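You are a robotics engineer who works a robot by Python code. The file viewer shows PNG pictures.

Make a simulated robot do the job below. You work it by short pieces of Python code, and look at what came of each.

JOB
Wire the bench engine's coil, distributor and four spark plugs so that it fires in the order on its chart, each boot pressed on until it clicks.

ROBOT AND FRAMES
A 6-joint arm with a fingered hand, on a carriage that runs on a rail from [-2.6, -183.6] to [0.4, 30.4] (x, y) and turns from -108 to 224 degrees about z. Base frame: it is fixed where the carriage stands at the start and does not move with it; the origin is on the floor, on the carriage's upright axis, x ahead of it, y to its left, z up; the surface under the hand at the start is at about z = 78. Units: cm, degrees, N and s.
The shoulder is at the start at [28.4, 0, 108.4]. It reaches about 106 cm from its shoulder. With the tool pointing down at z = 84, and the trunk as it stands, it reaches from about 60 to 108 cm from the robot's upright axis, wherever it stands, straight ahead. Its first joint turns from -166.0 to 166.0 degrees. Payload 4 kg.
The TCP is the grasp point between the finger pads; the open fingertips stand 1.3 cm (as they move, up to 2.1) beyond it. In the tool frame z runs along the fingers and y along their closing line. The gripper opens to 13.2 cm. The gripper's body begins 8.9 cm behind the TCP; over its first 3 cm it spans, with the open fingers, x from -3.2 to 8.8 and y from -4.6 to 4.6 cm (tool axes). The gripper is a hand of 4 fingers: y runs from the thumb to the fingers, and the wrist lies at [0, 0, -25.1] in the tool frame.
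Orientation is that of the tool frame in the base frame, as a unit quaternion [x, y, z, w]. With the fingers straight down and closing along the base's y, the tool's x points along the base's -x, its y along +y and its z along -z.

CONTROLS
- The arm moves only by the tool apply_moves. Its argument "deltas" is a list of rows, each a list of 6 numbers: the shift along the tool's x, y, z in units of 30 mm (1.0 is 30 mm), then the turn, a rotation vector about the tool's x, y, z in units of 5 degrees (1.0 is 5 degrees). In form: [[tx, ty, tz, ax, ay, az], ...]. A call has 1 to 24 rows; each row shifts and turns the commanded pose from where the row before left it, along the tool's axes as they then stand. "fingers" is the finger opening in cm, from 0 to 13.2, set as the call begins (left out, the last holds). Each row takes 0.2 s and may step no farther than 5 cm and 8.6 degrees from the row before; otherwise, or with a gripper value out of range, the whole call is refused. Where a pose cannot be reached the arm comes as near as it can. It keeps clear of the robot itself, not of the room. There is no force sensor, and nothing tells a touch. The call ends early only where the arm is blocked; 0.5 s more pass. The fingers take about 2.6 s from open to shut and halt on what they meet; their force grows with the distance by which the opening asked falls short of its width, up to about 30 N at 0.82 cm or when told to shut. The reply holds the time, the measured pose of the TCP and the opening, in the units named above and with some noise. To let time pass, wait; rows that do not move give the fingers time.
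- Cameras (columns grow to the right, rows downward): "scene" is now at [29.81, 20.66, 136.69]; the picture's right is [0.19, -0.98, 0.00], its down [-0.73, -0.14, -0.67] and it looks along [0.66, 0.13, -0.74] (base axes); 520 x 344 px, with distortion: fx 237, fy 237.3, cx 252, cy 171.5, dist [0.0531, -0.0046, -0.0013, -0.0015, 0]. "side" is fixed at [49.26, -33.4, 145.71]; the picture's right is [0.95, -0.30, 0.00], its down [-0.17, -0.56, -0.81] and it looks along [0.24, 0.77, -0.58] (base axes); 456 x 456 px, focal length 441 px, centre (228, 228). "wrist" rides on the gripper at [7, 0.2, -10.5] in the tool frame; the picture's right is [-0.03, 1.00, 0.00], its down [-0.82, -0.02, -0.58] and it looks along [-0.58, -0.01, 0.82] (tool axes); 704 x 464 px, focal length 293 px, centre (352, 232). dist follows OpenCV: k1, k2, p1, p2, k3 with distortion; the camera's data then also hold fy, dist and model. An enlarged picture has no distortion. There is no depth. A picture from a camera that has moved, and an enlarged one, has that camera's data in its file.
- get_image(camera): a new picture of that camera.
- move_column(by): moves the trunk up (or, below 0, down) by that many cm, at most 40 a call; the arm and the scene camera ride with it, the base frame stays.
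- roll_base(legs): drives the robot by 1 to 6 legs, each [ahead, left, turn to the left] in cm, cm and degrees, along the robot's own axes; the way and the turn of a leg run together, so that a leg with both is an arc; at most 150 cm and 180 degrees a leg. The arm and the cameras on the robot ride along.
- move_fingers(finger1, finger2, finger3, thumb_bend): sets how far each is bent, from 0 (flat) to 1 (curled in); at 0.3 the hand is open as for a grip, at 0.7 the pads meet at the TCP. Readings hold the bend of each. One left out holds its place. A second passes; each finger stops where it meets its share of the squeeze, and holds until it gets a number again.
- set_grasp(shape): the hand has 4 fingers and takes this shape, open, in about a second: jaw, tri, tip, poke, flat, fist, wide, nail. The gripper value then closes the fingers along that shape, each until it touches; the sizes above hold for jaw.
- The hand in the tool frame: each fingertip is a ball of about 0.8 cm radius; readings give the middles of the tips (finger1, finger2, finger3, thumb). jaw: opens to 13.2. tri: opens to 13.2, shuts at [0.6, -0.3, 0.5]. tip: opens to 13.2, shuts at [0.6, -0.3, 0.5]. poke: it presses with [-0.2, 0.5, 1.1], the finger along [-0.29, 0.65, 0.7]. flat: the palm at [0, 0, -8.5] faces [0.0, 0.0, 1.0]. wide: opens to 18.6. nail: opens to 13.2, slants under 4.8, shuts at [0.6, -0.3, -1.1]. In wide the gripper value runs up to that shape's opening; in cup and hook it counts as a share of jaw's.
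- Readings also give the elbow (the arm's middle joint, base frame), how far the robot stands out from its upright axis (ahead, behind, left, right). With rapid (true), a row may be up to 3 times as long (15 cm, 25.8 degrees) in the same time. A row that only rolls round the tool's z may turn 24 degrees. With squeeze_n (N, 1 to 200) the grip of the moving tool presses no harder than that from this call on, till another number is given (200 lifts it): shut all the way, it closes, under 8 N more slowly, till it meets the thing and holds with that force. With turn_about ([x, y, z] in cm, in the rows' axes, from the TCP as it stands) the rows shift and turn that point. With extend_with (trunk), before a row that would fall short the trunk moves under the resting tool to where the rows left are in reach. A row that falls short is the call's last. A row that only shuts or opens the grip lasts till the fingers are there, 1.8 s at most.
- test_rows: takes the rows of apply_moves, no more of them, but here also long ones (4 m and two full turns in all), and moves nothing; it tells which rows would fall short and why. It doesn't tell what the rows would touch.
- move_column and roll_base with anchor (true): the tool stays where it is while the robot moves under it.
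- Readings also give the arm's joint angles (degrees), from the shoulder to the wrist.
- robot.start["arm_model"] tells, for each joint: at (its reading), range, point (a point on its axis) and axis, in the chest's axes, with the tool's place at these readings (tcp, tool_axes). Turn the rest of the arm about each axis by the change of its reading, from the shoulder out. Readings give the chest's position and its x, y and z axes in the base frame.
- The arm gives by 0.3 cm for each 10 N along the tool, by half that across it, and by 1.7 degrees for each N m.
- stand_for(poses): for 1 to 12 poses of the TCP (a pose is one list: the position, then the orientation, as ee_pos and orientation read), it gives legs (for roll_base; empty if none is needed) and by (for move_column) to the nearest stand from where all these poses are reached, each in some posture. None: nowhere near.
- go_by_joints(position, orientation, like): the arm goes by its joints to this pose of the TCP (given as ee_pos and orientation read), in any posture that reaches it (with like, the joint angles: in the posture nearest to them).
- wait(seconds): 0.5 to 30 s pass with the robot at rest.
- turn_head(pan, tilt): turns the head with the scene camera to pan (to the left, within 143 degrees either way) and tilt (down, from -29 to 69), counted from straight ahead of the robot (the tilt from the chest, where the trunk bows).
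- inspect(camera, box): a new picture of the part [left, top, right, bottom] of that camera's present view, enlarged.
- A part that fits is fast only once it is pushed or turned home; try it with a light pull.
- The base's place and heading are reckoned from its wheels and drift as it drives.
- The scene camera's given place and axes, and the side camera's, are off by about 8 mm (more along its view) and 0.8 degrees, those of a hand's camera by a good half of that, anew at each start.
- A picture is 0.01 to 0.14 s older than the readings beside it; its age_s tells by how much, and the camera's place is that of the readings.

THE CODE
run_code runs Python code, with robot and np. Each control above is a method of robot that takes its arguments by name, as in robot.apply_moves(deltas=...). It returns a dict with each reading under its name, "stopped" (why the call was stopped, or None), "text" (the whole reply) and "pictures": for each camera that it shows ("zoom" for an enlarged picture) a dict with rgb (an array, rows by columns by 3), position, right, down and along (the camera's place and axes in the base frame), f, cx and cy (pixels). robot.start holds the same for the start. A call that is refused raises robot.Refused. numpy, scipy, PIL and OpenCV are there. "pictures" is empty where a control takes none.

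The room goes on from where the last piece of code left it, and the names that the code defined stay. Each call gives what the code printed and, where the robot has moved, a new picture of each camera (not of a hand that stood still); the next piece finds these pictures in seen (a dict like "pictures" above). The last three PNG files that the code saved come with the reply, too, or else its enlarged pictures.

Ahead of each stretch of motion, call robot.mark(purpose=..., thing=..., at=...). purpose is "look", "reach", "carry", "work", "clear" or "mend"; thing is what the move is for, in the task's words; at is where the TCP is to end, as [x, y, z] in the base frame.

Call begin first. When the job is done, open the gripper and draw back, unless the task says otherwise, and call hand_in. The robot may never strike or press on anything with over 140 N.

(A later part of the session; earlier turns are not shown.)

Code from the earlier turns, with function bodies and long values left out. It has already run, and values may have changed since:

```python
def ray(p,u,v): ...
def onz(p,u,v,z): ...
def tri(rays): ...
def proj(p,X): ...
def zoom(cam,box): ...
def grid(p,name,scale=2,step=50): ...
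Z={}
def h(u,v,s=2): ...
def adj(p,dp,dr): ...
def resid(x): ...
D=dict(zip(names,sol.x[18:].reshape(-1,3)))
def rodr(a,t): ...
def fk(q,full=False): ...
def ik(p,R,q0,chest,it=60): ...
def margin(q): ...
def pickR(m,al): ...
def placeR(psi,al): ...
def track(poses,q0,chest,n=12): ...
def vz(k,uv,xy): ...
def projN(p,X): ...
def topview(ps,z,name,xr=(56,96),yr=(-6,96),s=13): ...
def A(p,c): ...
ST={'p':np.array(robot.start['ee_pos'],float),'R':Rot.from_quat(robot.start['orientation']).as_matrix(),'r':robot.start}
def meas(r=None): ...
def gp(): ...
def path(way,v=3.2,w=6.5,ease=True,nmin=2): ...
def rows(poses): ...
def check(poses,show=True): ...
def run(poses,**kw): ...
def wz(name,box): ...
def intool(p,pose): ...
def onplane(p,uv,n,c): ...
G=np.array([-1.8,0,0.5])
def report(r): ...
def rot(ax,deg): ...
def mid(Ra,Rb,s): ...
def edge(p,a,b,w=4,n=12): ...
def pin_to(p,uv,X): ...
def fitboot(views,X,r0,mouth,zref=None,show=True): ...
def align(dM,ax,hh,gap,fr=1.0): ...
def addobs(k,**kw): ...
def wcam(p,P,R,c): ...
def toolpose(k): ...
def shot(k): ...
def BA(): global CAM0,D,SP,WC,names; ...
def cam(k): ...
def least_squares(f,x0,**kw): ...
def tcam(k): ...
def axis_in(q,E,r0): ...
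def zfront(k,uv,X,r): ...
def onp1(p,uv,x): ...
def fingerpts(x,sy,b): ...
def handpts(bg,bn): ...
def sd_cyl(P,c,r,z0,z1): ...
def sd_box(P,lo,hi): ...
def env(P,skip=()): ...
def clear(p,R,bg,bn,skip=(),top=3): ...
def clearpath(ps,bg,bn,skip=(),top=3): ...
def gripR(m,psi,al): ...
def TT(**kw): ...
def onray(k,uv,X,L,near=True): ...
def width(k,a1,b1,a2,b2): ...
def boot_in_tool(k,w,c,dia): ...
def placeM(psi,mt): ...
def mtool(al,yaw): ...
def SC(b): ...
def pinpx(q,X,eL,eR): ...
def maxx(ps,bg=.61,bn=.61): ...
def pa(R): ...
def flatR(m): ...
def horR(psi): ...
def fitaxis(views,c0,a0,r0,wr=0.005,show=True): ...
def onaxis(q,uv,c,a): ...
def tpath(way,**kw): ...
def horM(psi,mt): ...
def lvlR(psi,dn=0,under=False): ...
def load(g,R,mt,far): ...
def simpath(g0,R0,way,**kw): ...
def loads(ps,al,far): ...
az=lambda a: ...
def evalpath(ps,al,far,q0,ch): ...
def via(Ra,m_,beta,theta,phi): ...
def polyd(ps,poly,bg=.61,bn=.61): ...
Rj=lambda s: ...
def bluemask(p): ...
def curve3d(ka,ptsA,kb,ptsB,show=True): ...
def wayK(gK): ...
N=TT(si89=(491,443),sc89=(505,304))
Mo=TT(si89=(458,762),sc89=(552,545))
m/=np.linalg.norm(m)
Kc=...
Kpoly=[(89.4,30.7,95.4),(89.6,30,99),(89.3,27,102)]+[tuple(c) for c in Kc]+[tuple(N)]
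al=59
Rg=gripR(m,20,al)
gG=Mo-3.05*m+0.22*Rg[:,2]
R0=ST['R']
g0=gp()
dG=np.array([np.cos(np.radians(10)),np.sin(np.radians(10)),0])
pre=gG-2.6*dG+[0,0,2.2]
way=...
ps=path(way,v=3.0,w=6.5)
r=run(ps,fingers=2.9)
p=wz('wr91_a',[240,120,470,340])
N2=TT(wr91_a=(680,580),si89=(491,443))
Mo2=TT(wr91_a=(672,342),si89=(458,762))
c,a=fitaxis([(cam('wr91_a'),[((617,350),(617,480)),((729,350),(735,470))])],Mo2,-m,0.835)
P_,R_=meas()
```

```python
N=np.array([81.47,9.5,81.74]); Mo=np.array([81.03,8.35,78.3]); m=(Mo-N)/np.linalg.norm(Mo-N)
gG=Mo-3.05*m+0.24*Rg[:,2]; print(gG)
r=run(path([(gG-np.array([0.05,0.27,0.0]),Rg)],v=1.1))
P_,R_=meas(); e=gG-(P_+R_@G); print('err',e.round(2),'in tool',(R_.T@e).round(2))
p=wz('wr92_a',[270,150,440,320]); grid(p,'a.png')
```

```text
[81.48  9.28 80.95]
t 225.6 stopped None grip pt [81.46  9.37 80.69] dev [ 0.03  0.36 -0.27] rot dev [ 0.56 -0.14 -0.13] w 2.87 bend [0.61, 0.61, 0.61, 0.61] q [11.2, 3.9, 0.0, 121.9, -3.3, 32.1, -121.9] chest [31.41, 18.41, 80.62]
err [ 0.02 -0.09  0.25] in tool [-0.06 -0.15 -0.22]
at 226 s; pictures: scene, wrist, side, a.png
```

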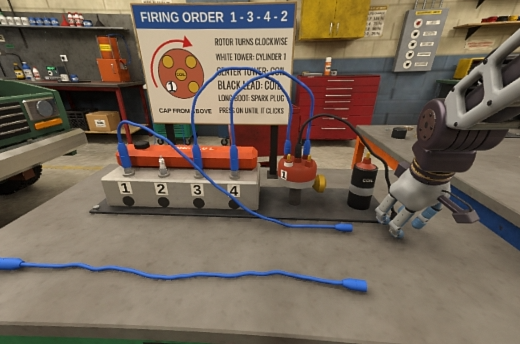

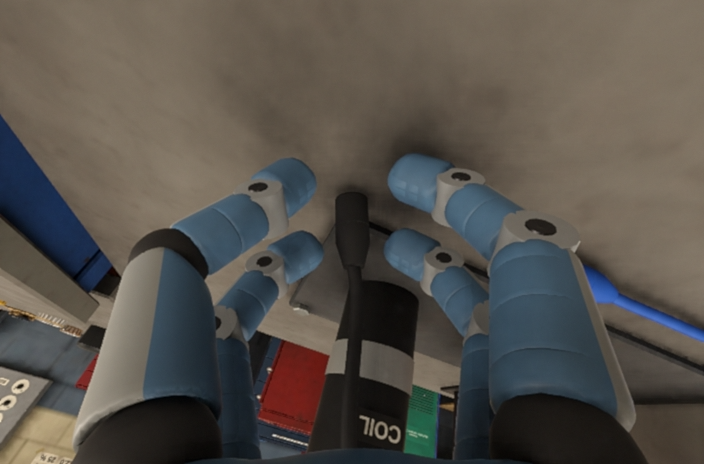

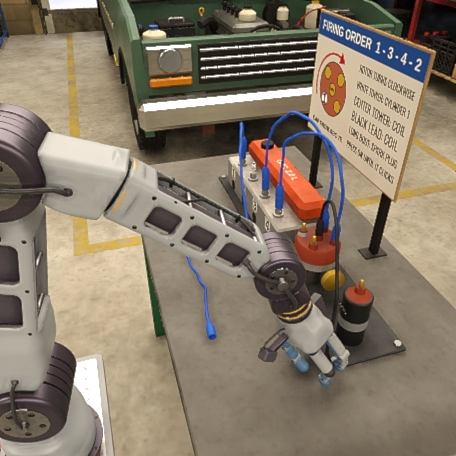

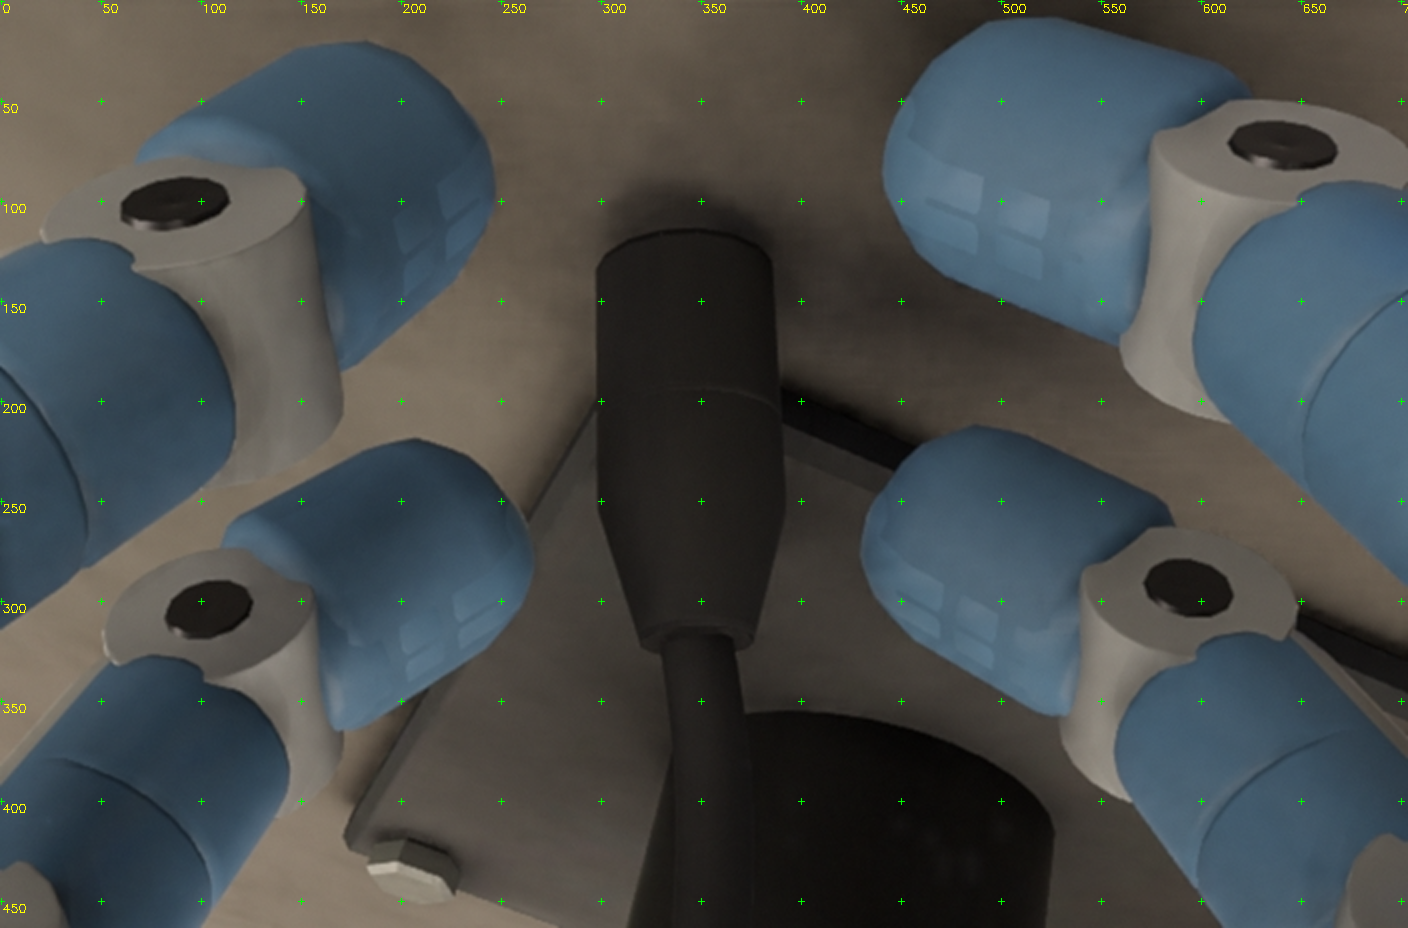

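```python
r=run(path([(gp()+[0,0,0.22],Rg)],v=0.3,ease=False,nmin=1))
r=robot.move_fingers(finger2=0.85,finger3=0.85); report(r); print(r['fingertips'])
p=wz('wr93_a',[270,150,440,320]); grid(p,'a.png')
Rp=placeR(18,59); g0=gp(); X=D['CO']; gh=X+[0,0,1.6+3.05]+0.2*np.array([Rp[0,2],Rp[1,2],0])-np.array([0.03,0.25,0.0])
way=[(g0+[-0.4,0,4],mid(Rg,Rp,.1)),(np.array([81.5,10.5,93.5]),mid(Rg,Rp,.55)),(np.array([85,12.3,99.0]),mid(Rg,Rp,.9)),(gh+[-0.8,-0.3,0.7],Rp),(gh,Rp)]
ps=path(way,v=2.2,w=4); check(ps); print(clearpath(ps,.69,.61))
```

```text
t 226.0 stopped None grip pt [81.41  9.29 81.11] dev [-0.02  0.28 -0.07] rot dev [ 0.56 -0.14 -0.13] w 2.87 bend [0.61, 0.61, 0.61, 0.61] q [11.2, 3.6, 0.0, 121.7, -3.3, 32.5, -122.0] chest [31.41, 18.41, 80.62]
t 226.9 stopped None grip pt [81.42  9.29 81.11] dev [-0.01  0.28 -0.07] rot dev [ 0.56 -0.14 -0.13] w 2.99 bend [0.61, 0.69, 0.7, 0.61] q [11.2, 3.7, 0.0, 121.7, -3.3, 32.5, -122.0] chest [31.41, 18.41, 80.62]
[[1.85, 2.33, 0.42], [-1.72, 1.23, 0.16], [-1.85, -1.07, 0.18], [1.82, -2.19, 0.46]]
n 14 end q [  11.    4.   97.   19.   52. -127.] err 0.0 max dq 3.4 margin 26.0 min|J5| 34.0
[((1.39, 0), ('free', 'table')), ((2.55, 0), ('grip', 'plate')), ((2.9, 0), ('grip', 'table'))]
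at 227 s; pictures: scene, wrist, side, a.png
```

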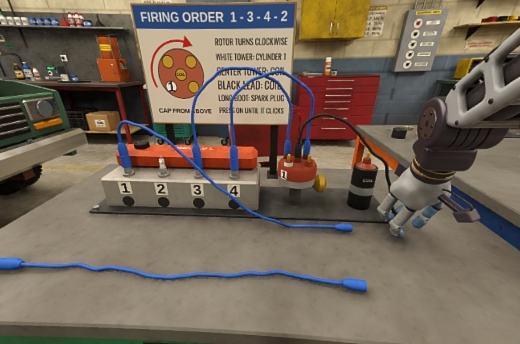

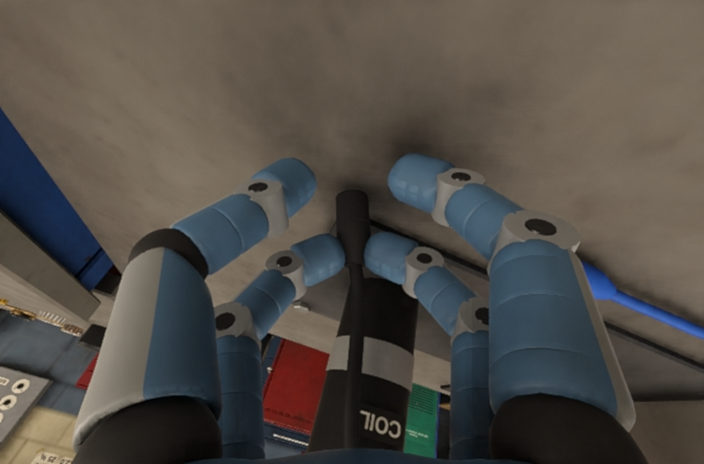

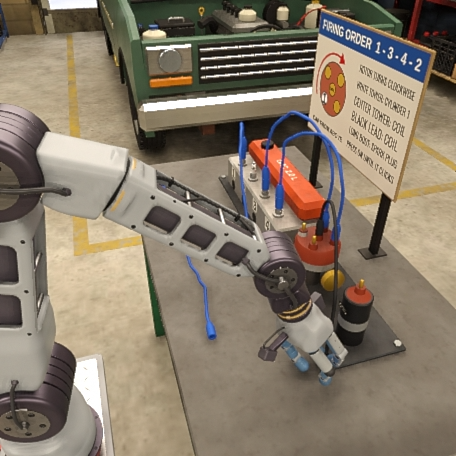

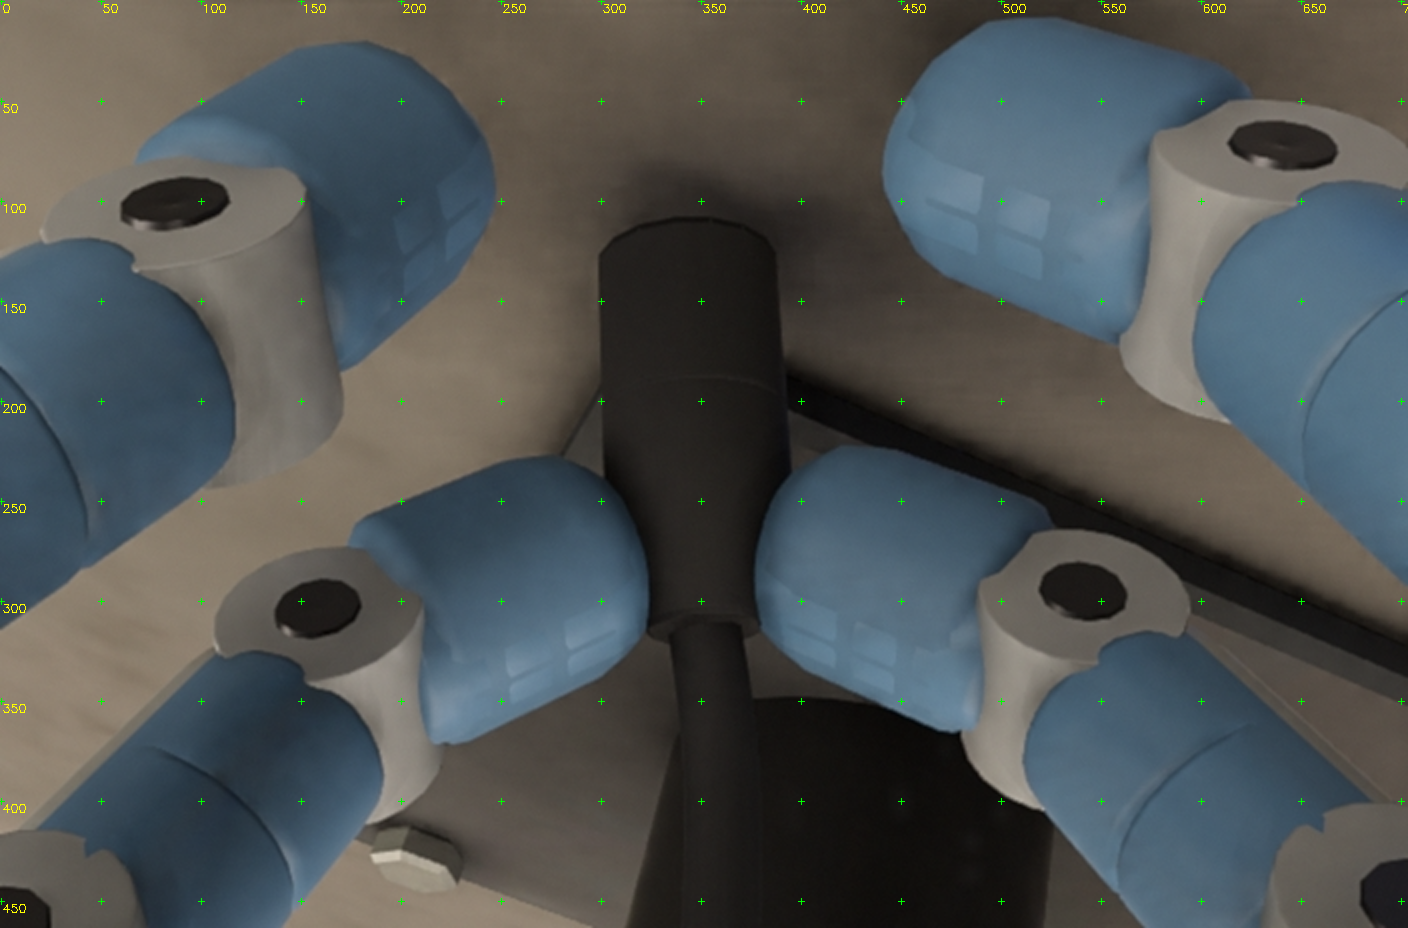

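```python
robot.mark(purpose='carry',thing='far boot of the black coil lead',at=list(gh-Rp@G))
r=run(ps); print(r['fingertips'])
p=wz('wr94_a',[250,90,460,290]); grid(p,'a.png')
Z['si94']=zoom('side',[335,255,385,305]); grid(Z['si94'],'b.png')
Z['sc94']=zoom('scene',[340,132,394,168]); grid(Z['sc94'],'c.png')
```

```text
t 230.1 stopped None grip pt [89.38 14.17 97.99] dev [0.06 0.09 0.05] rot dev [ 0.17 -0.08 -0.05] w 2.99 bend [0.61, 0.69, 0.7, 0.61] q [11.9, 4.3, 0.0, 97.4, 18.9, 52.2, -127.6] chest [31.4, 18.41, 80.62]
[[1.85, 2.33, 0.42], [-1.72, 1.23, 0.16], [-1.85, -1.07, 0.18], [1.82, -2.19, 0.46]]
at 230 s; pictures: scene, wrist, side, a.png, b.png, c.png
```

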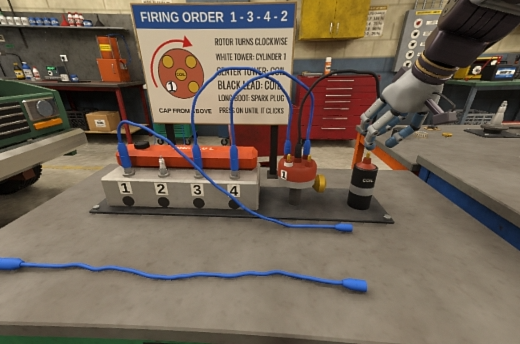

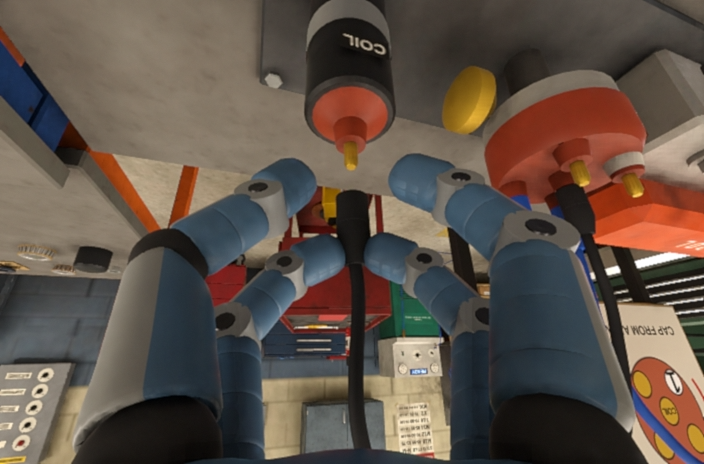

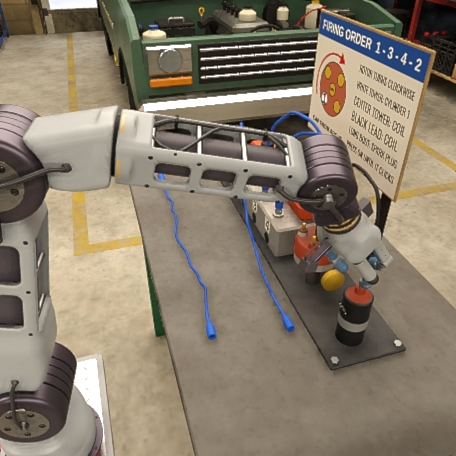

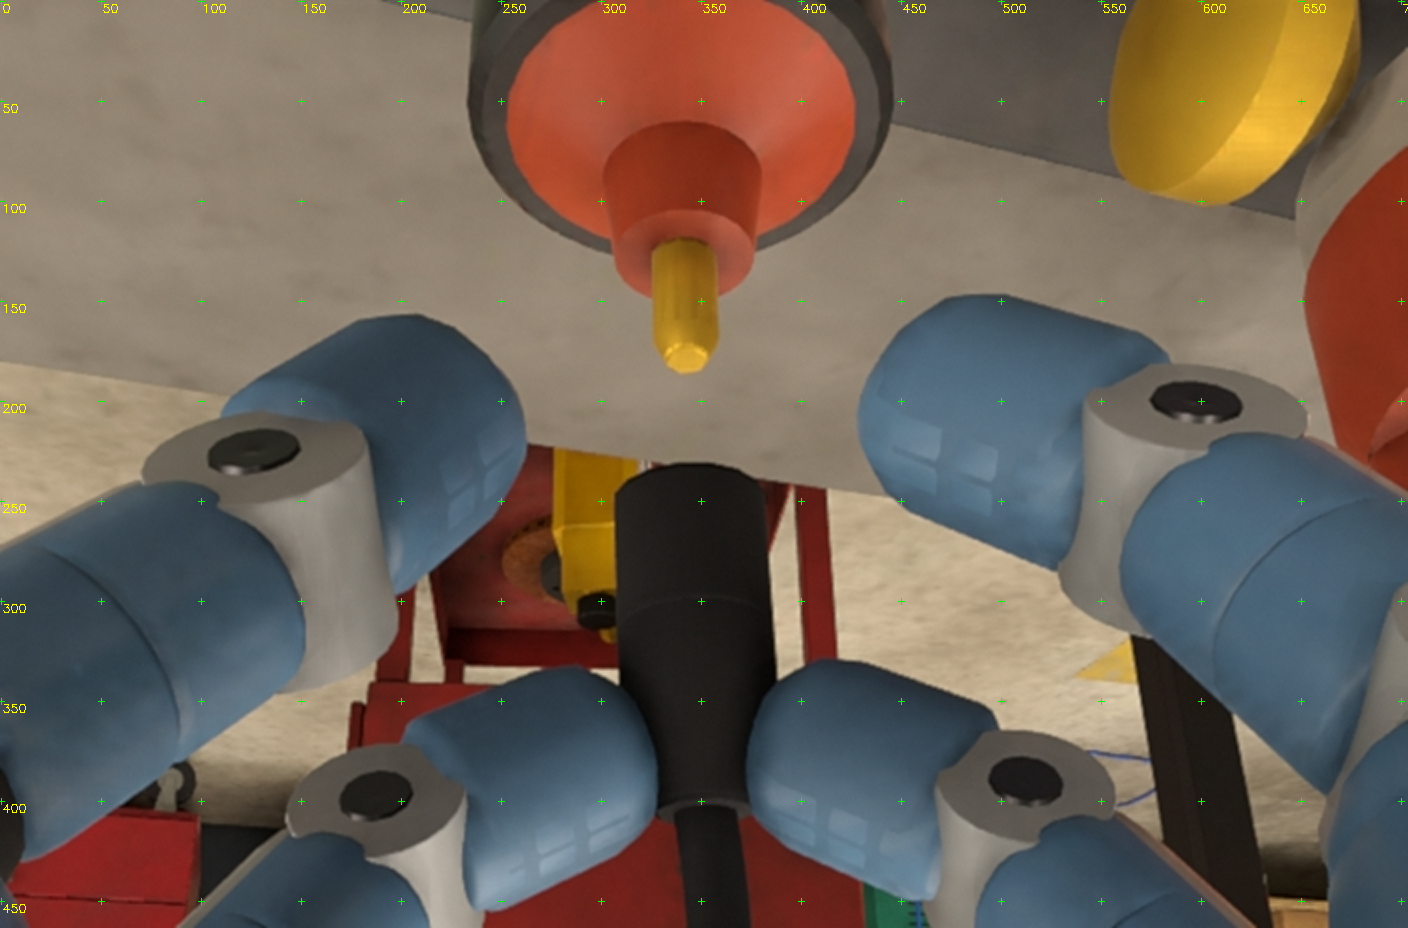

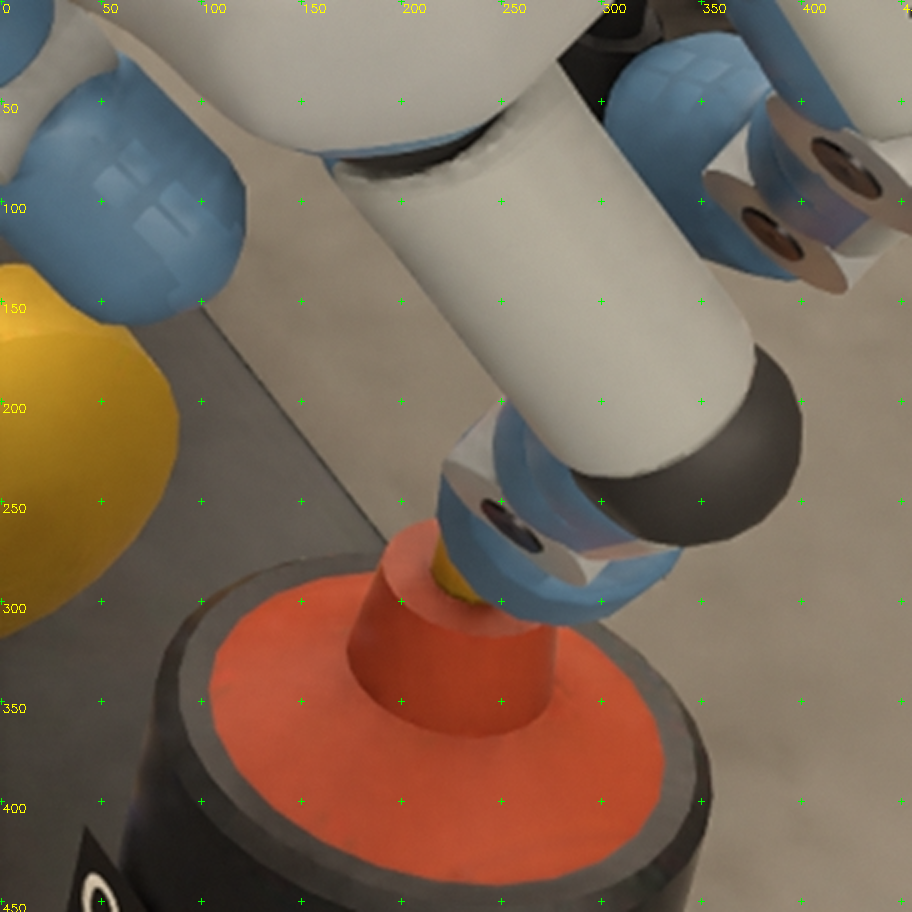

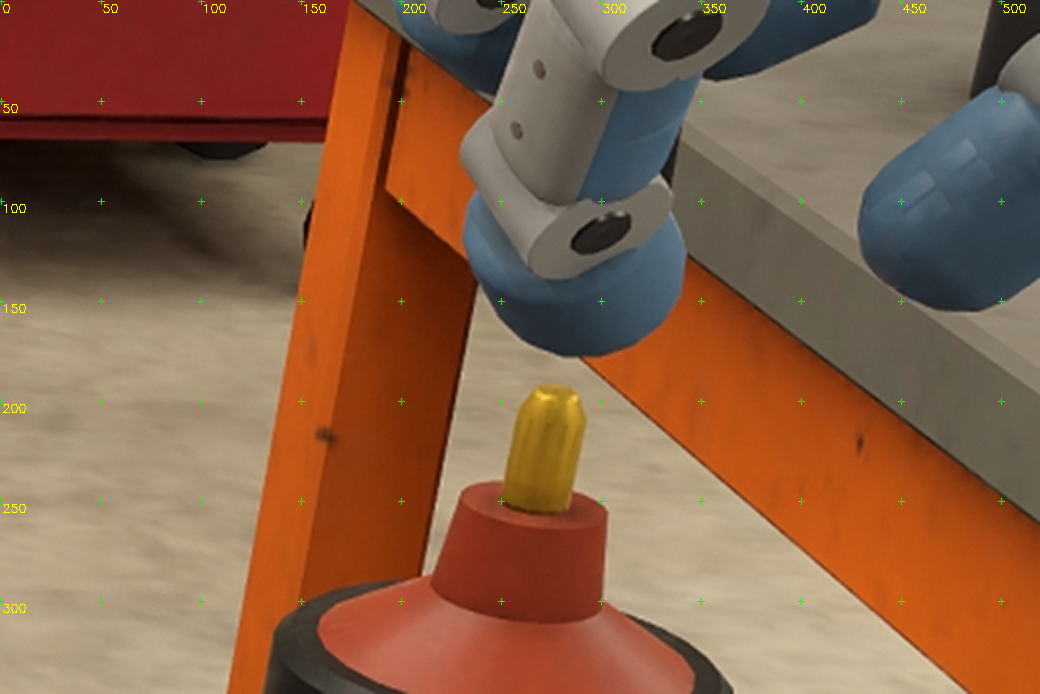

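```python
X=D['CO']
V=[(cam('wr94_a'),(686,358),[((615,505),(618,660),-1),((766,505),(776,660),1)])]
dM,ax=fitboot(V,X,0.835,(0,(690,500)))
P_,R_=meas(); Mt_=R_.T@(X+dM-P_); at_=R_.T@ax; print('mouth in tool',Mt_.round(2),'axis',at_.round(2),'pt at h=3.2',(Mt_+3.2*at_).round(2))
# the same single-camera fit on the earlier tower, where three cameras gave (-0.14,0.17,1.78), tilt (-1.2,1.2)
fitboot([(cam('wr53_a'),(667,351),[((615,500),(619,660),-1),((767,495),(778,660),1)])],D['T4'],0.835,(0,(691,490)))
# pin distance from its apparent width
for k,eL,eR,Xp in (('wr94_a',((652,255),(653,330)),((717,255),(719,330)),X),('wr53_a',((633,245),(635,325)),((699,245),(700,325)),D['T4'])):
    q=cam(k); L=edge(q,*eL).mean(0); R__=edge(q,*eR).mean(0); a=ray(q,*L)[1]; b=ray(q,*R__)[1]; ang=np.arccos(a@b/np.linalg.norm(a)/np.linalg.norm(b))
    print(k,'pin dia',round(ang*np.linalg.norm(Xp-[0,0,0.85]-q['position']),4))
```

```text
cam shift [-0.01  0.17  0.06]
rms 0.017 r 0.835 mouth - pin [0.08 0.03 1.84] tilt (top toward x,y) deg [0.8 1.4]
mouth in tool [-0.32  0.16  2.95] axis [-0.53  0.02 -0.84] pt at h=3.2 [-2.03  0.23  0.25]
cam shift [-0.06  0.06 -0.  ]
rms 0.002 r 0.835 mouth - pin [-0.17  0.15  1.79] tilt (top toward x,y) deg [-1.4  0.9]
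wr94_a pin dia 0.7531
wr53_a pin dia 0.7622
at 230 s; pictures: none, as the robot has not moved
```

```python
p=wz('wr94_b',[310,130,400,250]); grid(p,'c.png')
g,R=align(dM,ax,3.05,0.4,fr=0.7)
r=run(path([(g,R)],v=0.8))
p=wz('wr95_a',[300,140,410,260]); grid(p,'a.png')
Z['sc95']=zoom('scene',[340,132,394,168]); grid(Z['sc95'],'b.png')
```

```text
t 231.1 stopped None grip pt [89.2  14.1  96.46] dev [-0.02  0.1  -0.04] rot dev [0.33 0.05 0.01] w 2.99 bend [0.61, 0.69, 0.7, 0.61] q [12.6, 4.2, 0.0, 100.1, 21.4, 49.9, -130.0] chest [31.41, 18.41, 80.62]
at 231 s; pictures: scene, wrist, side, c.png, a.png, b.png
```

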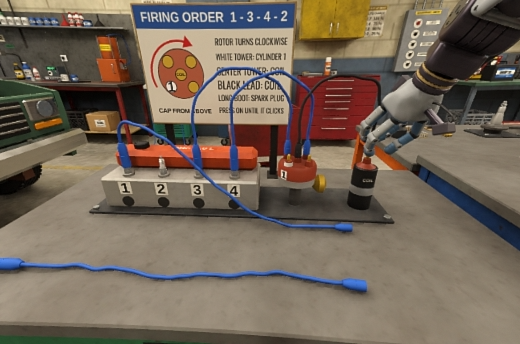

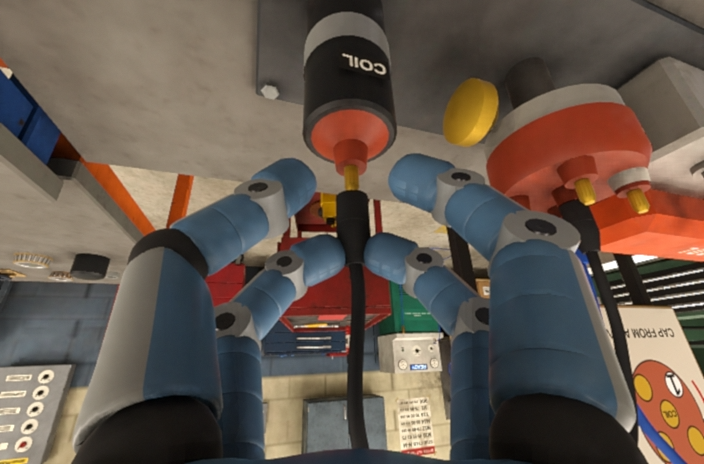

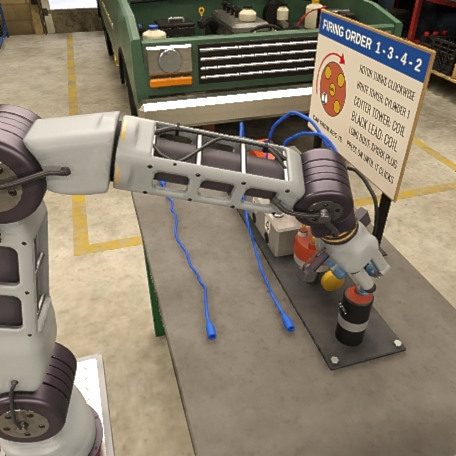

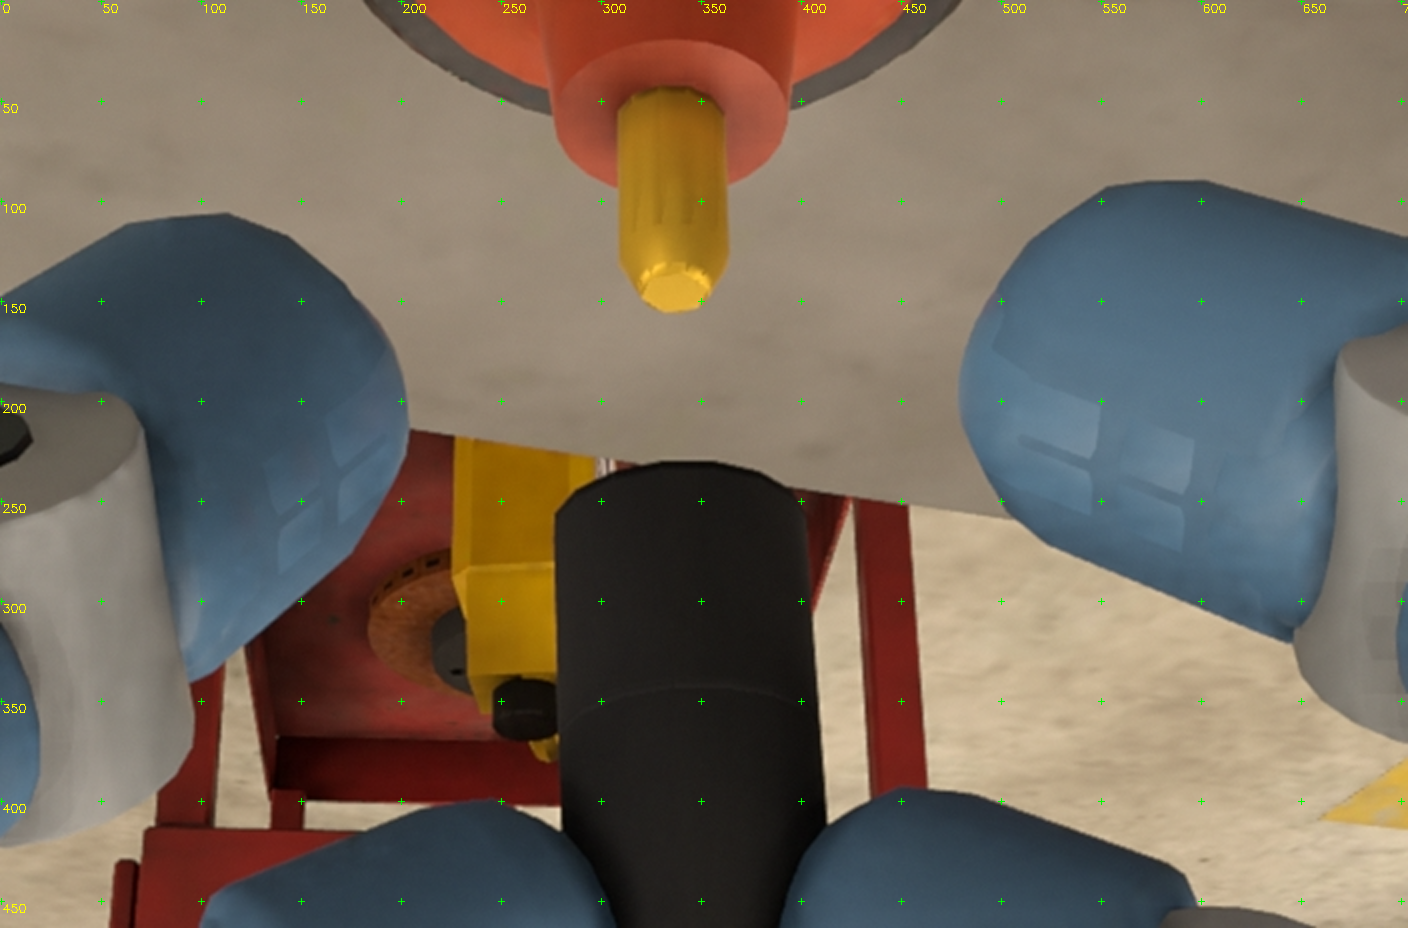

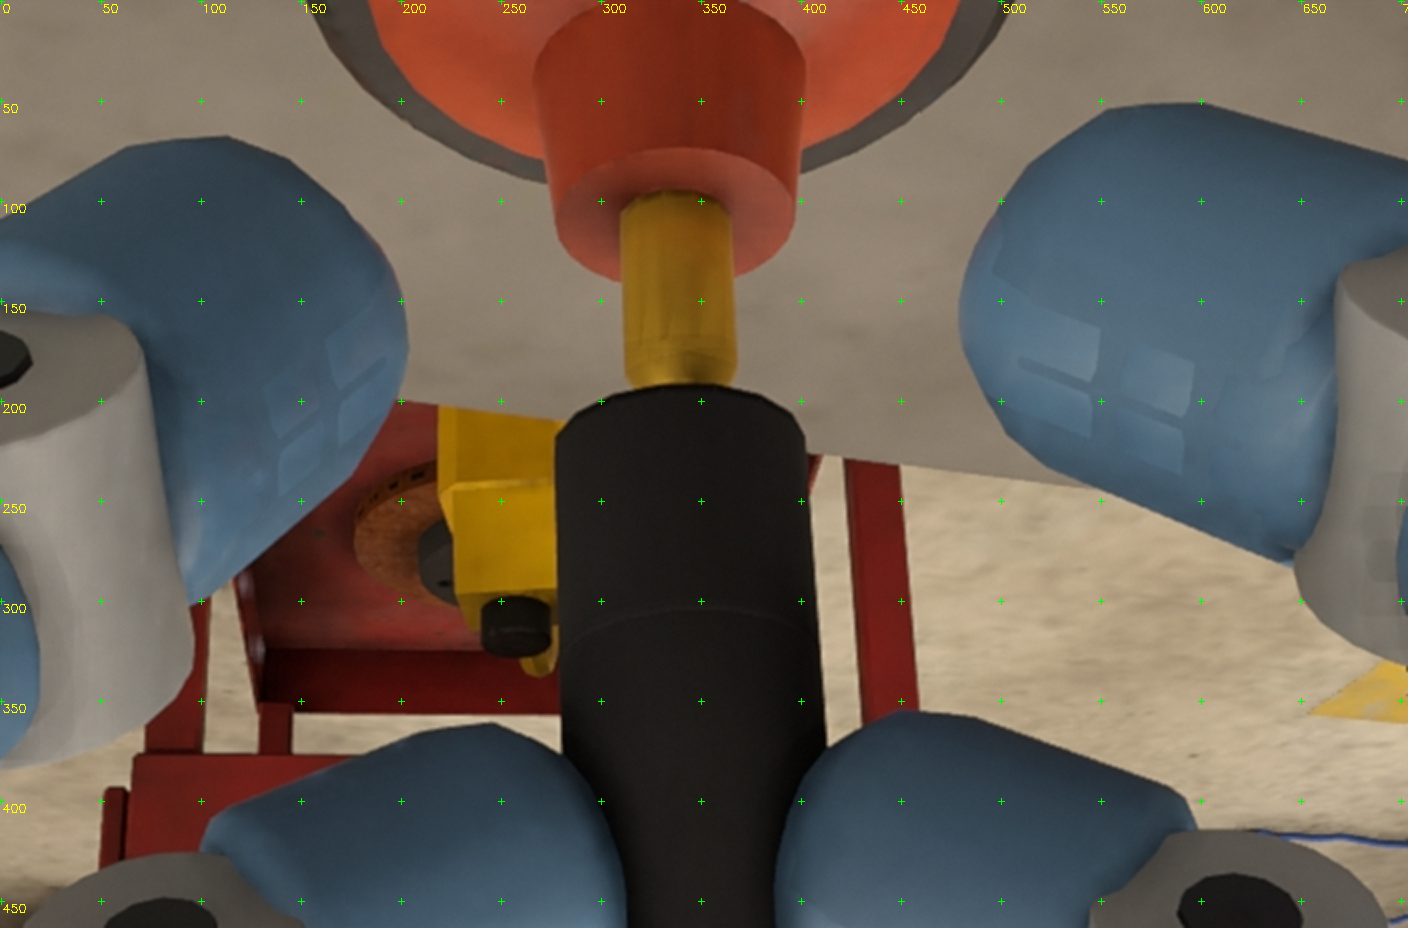

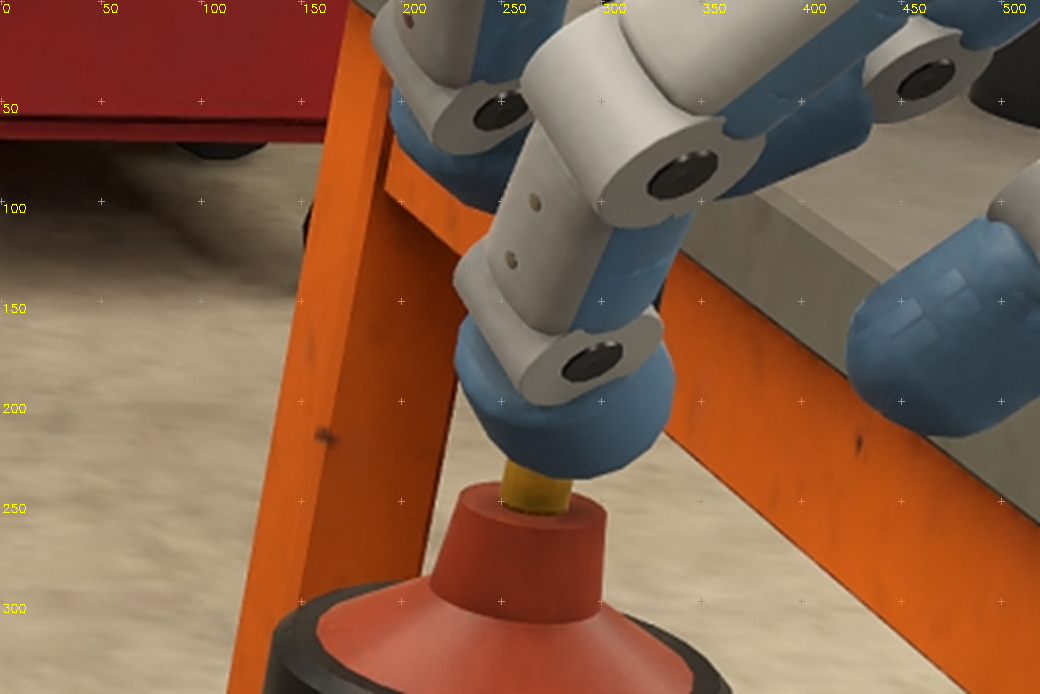

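```python
V=[(cam('wr95_a'),pinpx(cam('wr95_a'),X,((621,225),(625,345)),((732,225),(737,345))),[((556,445),(557,590),-1),((559,680),(562,740),-1),((808,500),(826,735),1)])]
dM,ax=fitboot(V,X,0.835,(0,(680,440)))
for k,eL,eR,Xp in (('wr95_a',((622,290),(625,350)),((734,290),(737,350)),X),('wr54_a',((644,255),(647,315)),((736,255),(739,315)),D['T4']),('wr94_b',((618,195),(619,250)),((727,195),(729,250)),X)):
    q=cam(k); L=edge(q,*eL).mean(0); R__=edge(q,*eR).mean(0); a=ray(q,*L)[1]; b=ray(q,*R__)[1]; ang=np.arccos(a@b/np.linalg.norm(a)/np.linalg.norm(b))
    print(k,'pin dia',round(ang*np.linalg.norm(Xp-[0,0,0.6]-q['position']),4))
```

```text
cam shift [-0.05  0.15 -0.  ]
rms 0.002 r 0.835 mouth - pin [-0.22 -0.11  0.2 ] tilt (top toward x,y) deg [-0.1  0.4]
wr95_a pin dia 0.7691
wr54_a pin dia 0.7681
wr94_b pin dia 0.7667
at 231 s; pictures: none, as the robot has not moved
```

```python
R=ST['R']; g1=gp()+[0.2,0.10,0.0]
robot.mark(purpose='work',thing='far boot of the black coil lead',at=list(g1+[0,0,-3.0]-R@G))
r=run(path([(g1,R),(g1+[0,0,-0.95],R)],v=0.3,ease=False))
dv=(meas()[0]+meas()[1]@G)-gp(); print(dv,r['fingertips'])
if dv[2]<0.3:
    r=run(path([(g1+[0,0,-3.0],R)],v=0.5,ease=False)); print(r['fingertips'])
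p=wz('wr96_a',[280,130,430,280]); grid(p,'a.png')
Z['sc96']=zoom('scene',[340,132,394,168]); grid(Z['sc96'],'b.png')
```

```text
t 232.3 stopped None grip pt [89.36 14.29 95.74] dev [-0.06  0.19  0.19] rot dev [ 0.16 -0.08 -0.16] w 2.99 bend [0.61, 0.69, 0.7, 0.61] q [12.4, 4.5, 0.0, 101.1, 21.7, 48.5, -130.4] chest [31.4, 18.41, 80.63]
[-0.06  0.18  0.2 ] [[1.85, 2.33, 0.42], [-1.72, 1.23, 0.16], [-1.85, -1.07, 0.18], [1.82, -2.19, 0.46]]
t 233.6 stopped None grip pt [89.33 14.19 94.33] dev [-0.08  0.09  0.81] rot dev [ 0.36 -0.79 -0.02] w 2.99 bend [0.61, 0.7, 0.7, 0.61] q [12.6, 4.5, 0.0, 103.4, 23.2, 45.7, -132.2] chest [31.38, 18.41, 80.65]
[[1.85, 2.33, 0.42], [-1.76, 1.18, 0.1], [-1.75, -0.99, 0.08], [1.82, -2.19, 0.46]]
at 234 s; pictures: scene, wrist, side, a.png, b.png
```

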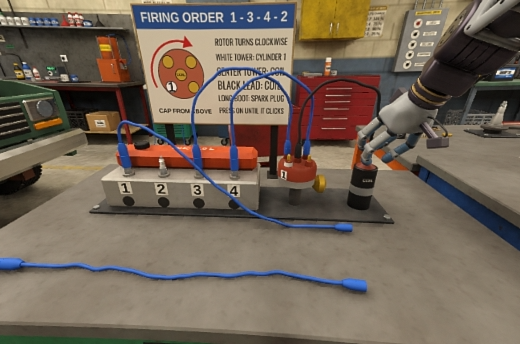

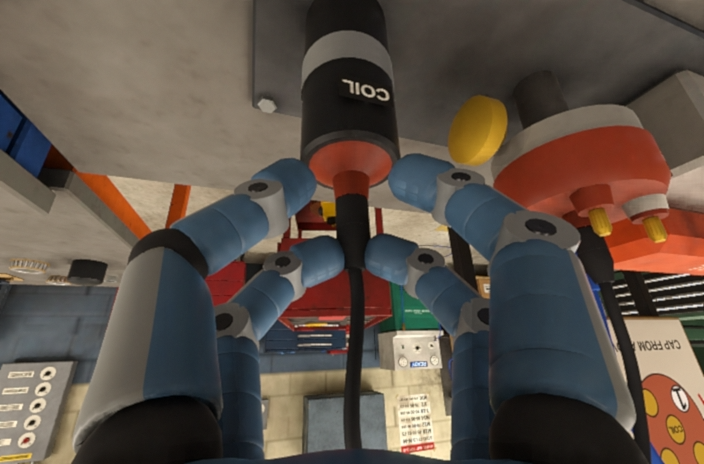

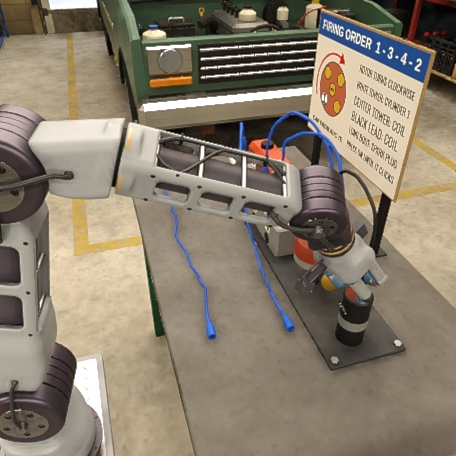

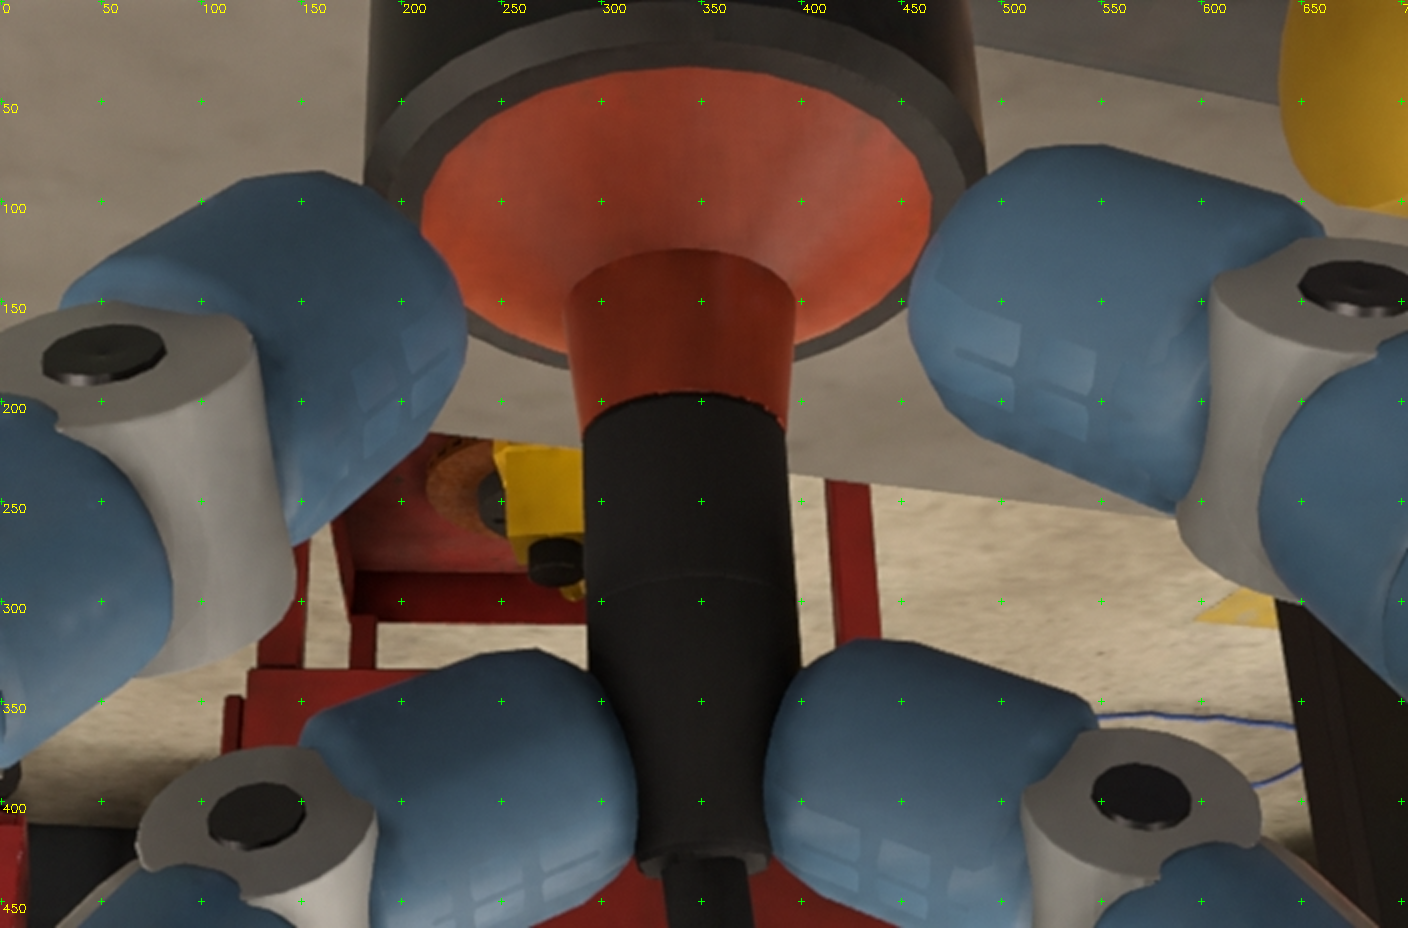

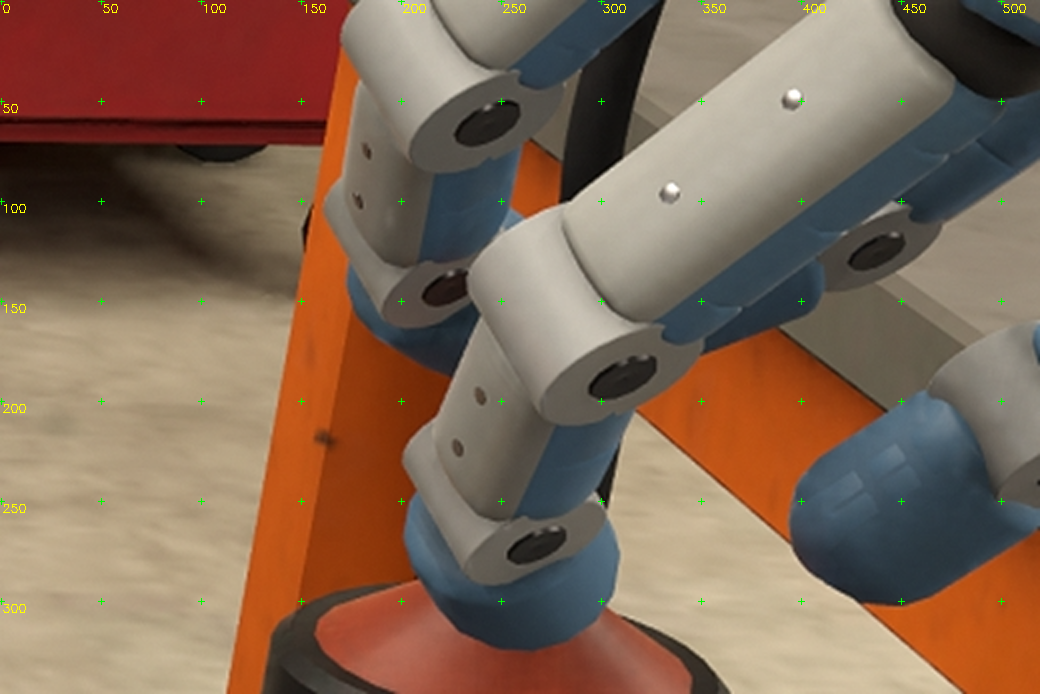

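```python
r=run(path([(gp()+[0,0,1.45],R)],v=0.5,ease=False)); print(r['fingertips'])
p=wz('wr97_a',[280,130,430,280]); grid(p,'a.png')
Z['si97']=zoom('side',[265,295,310,340]); grid(Z['si97'],'b.png')
Z['sc97']=zoom('scene',[315,210,369,246]); grid(Z['sc97'],'c.png')
```

```text
t 234.5 stopped None grip pt [89.24 14.3  94.61] dev [-0.18  0.2  -0.33] rot dev [ 0.35  0.17 -0.09] w 2.99 bend [0.61, 0.7, 0.69, 0.61] q [12.4, 4.8, 0.0, 102.1, 22.0, 47.5, -130.9] chest [31.41, 18.4, 80.62]
[[1.85, 2.33, 0.42], [-1.86, 1.11, 0.18], [-1.74, -1.29, 0.12], [1.82, -2.19, 0.46]]
at 235 s; pictures: scene, wrist, side, a.png, b.png, c.png
```

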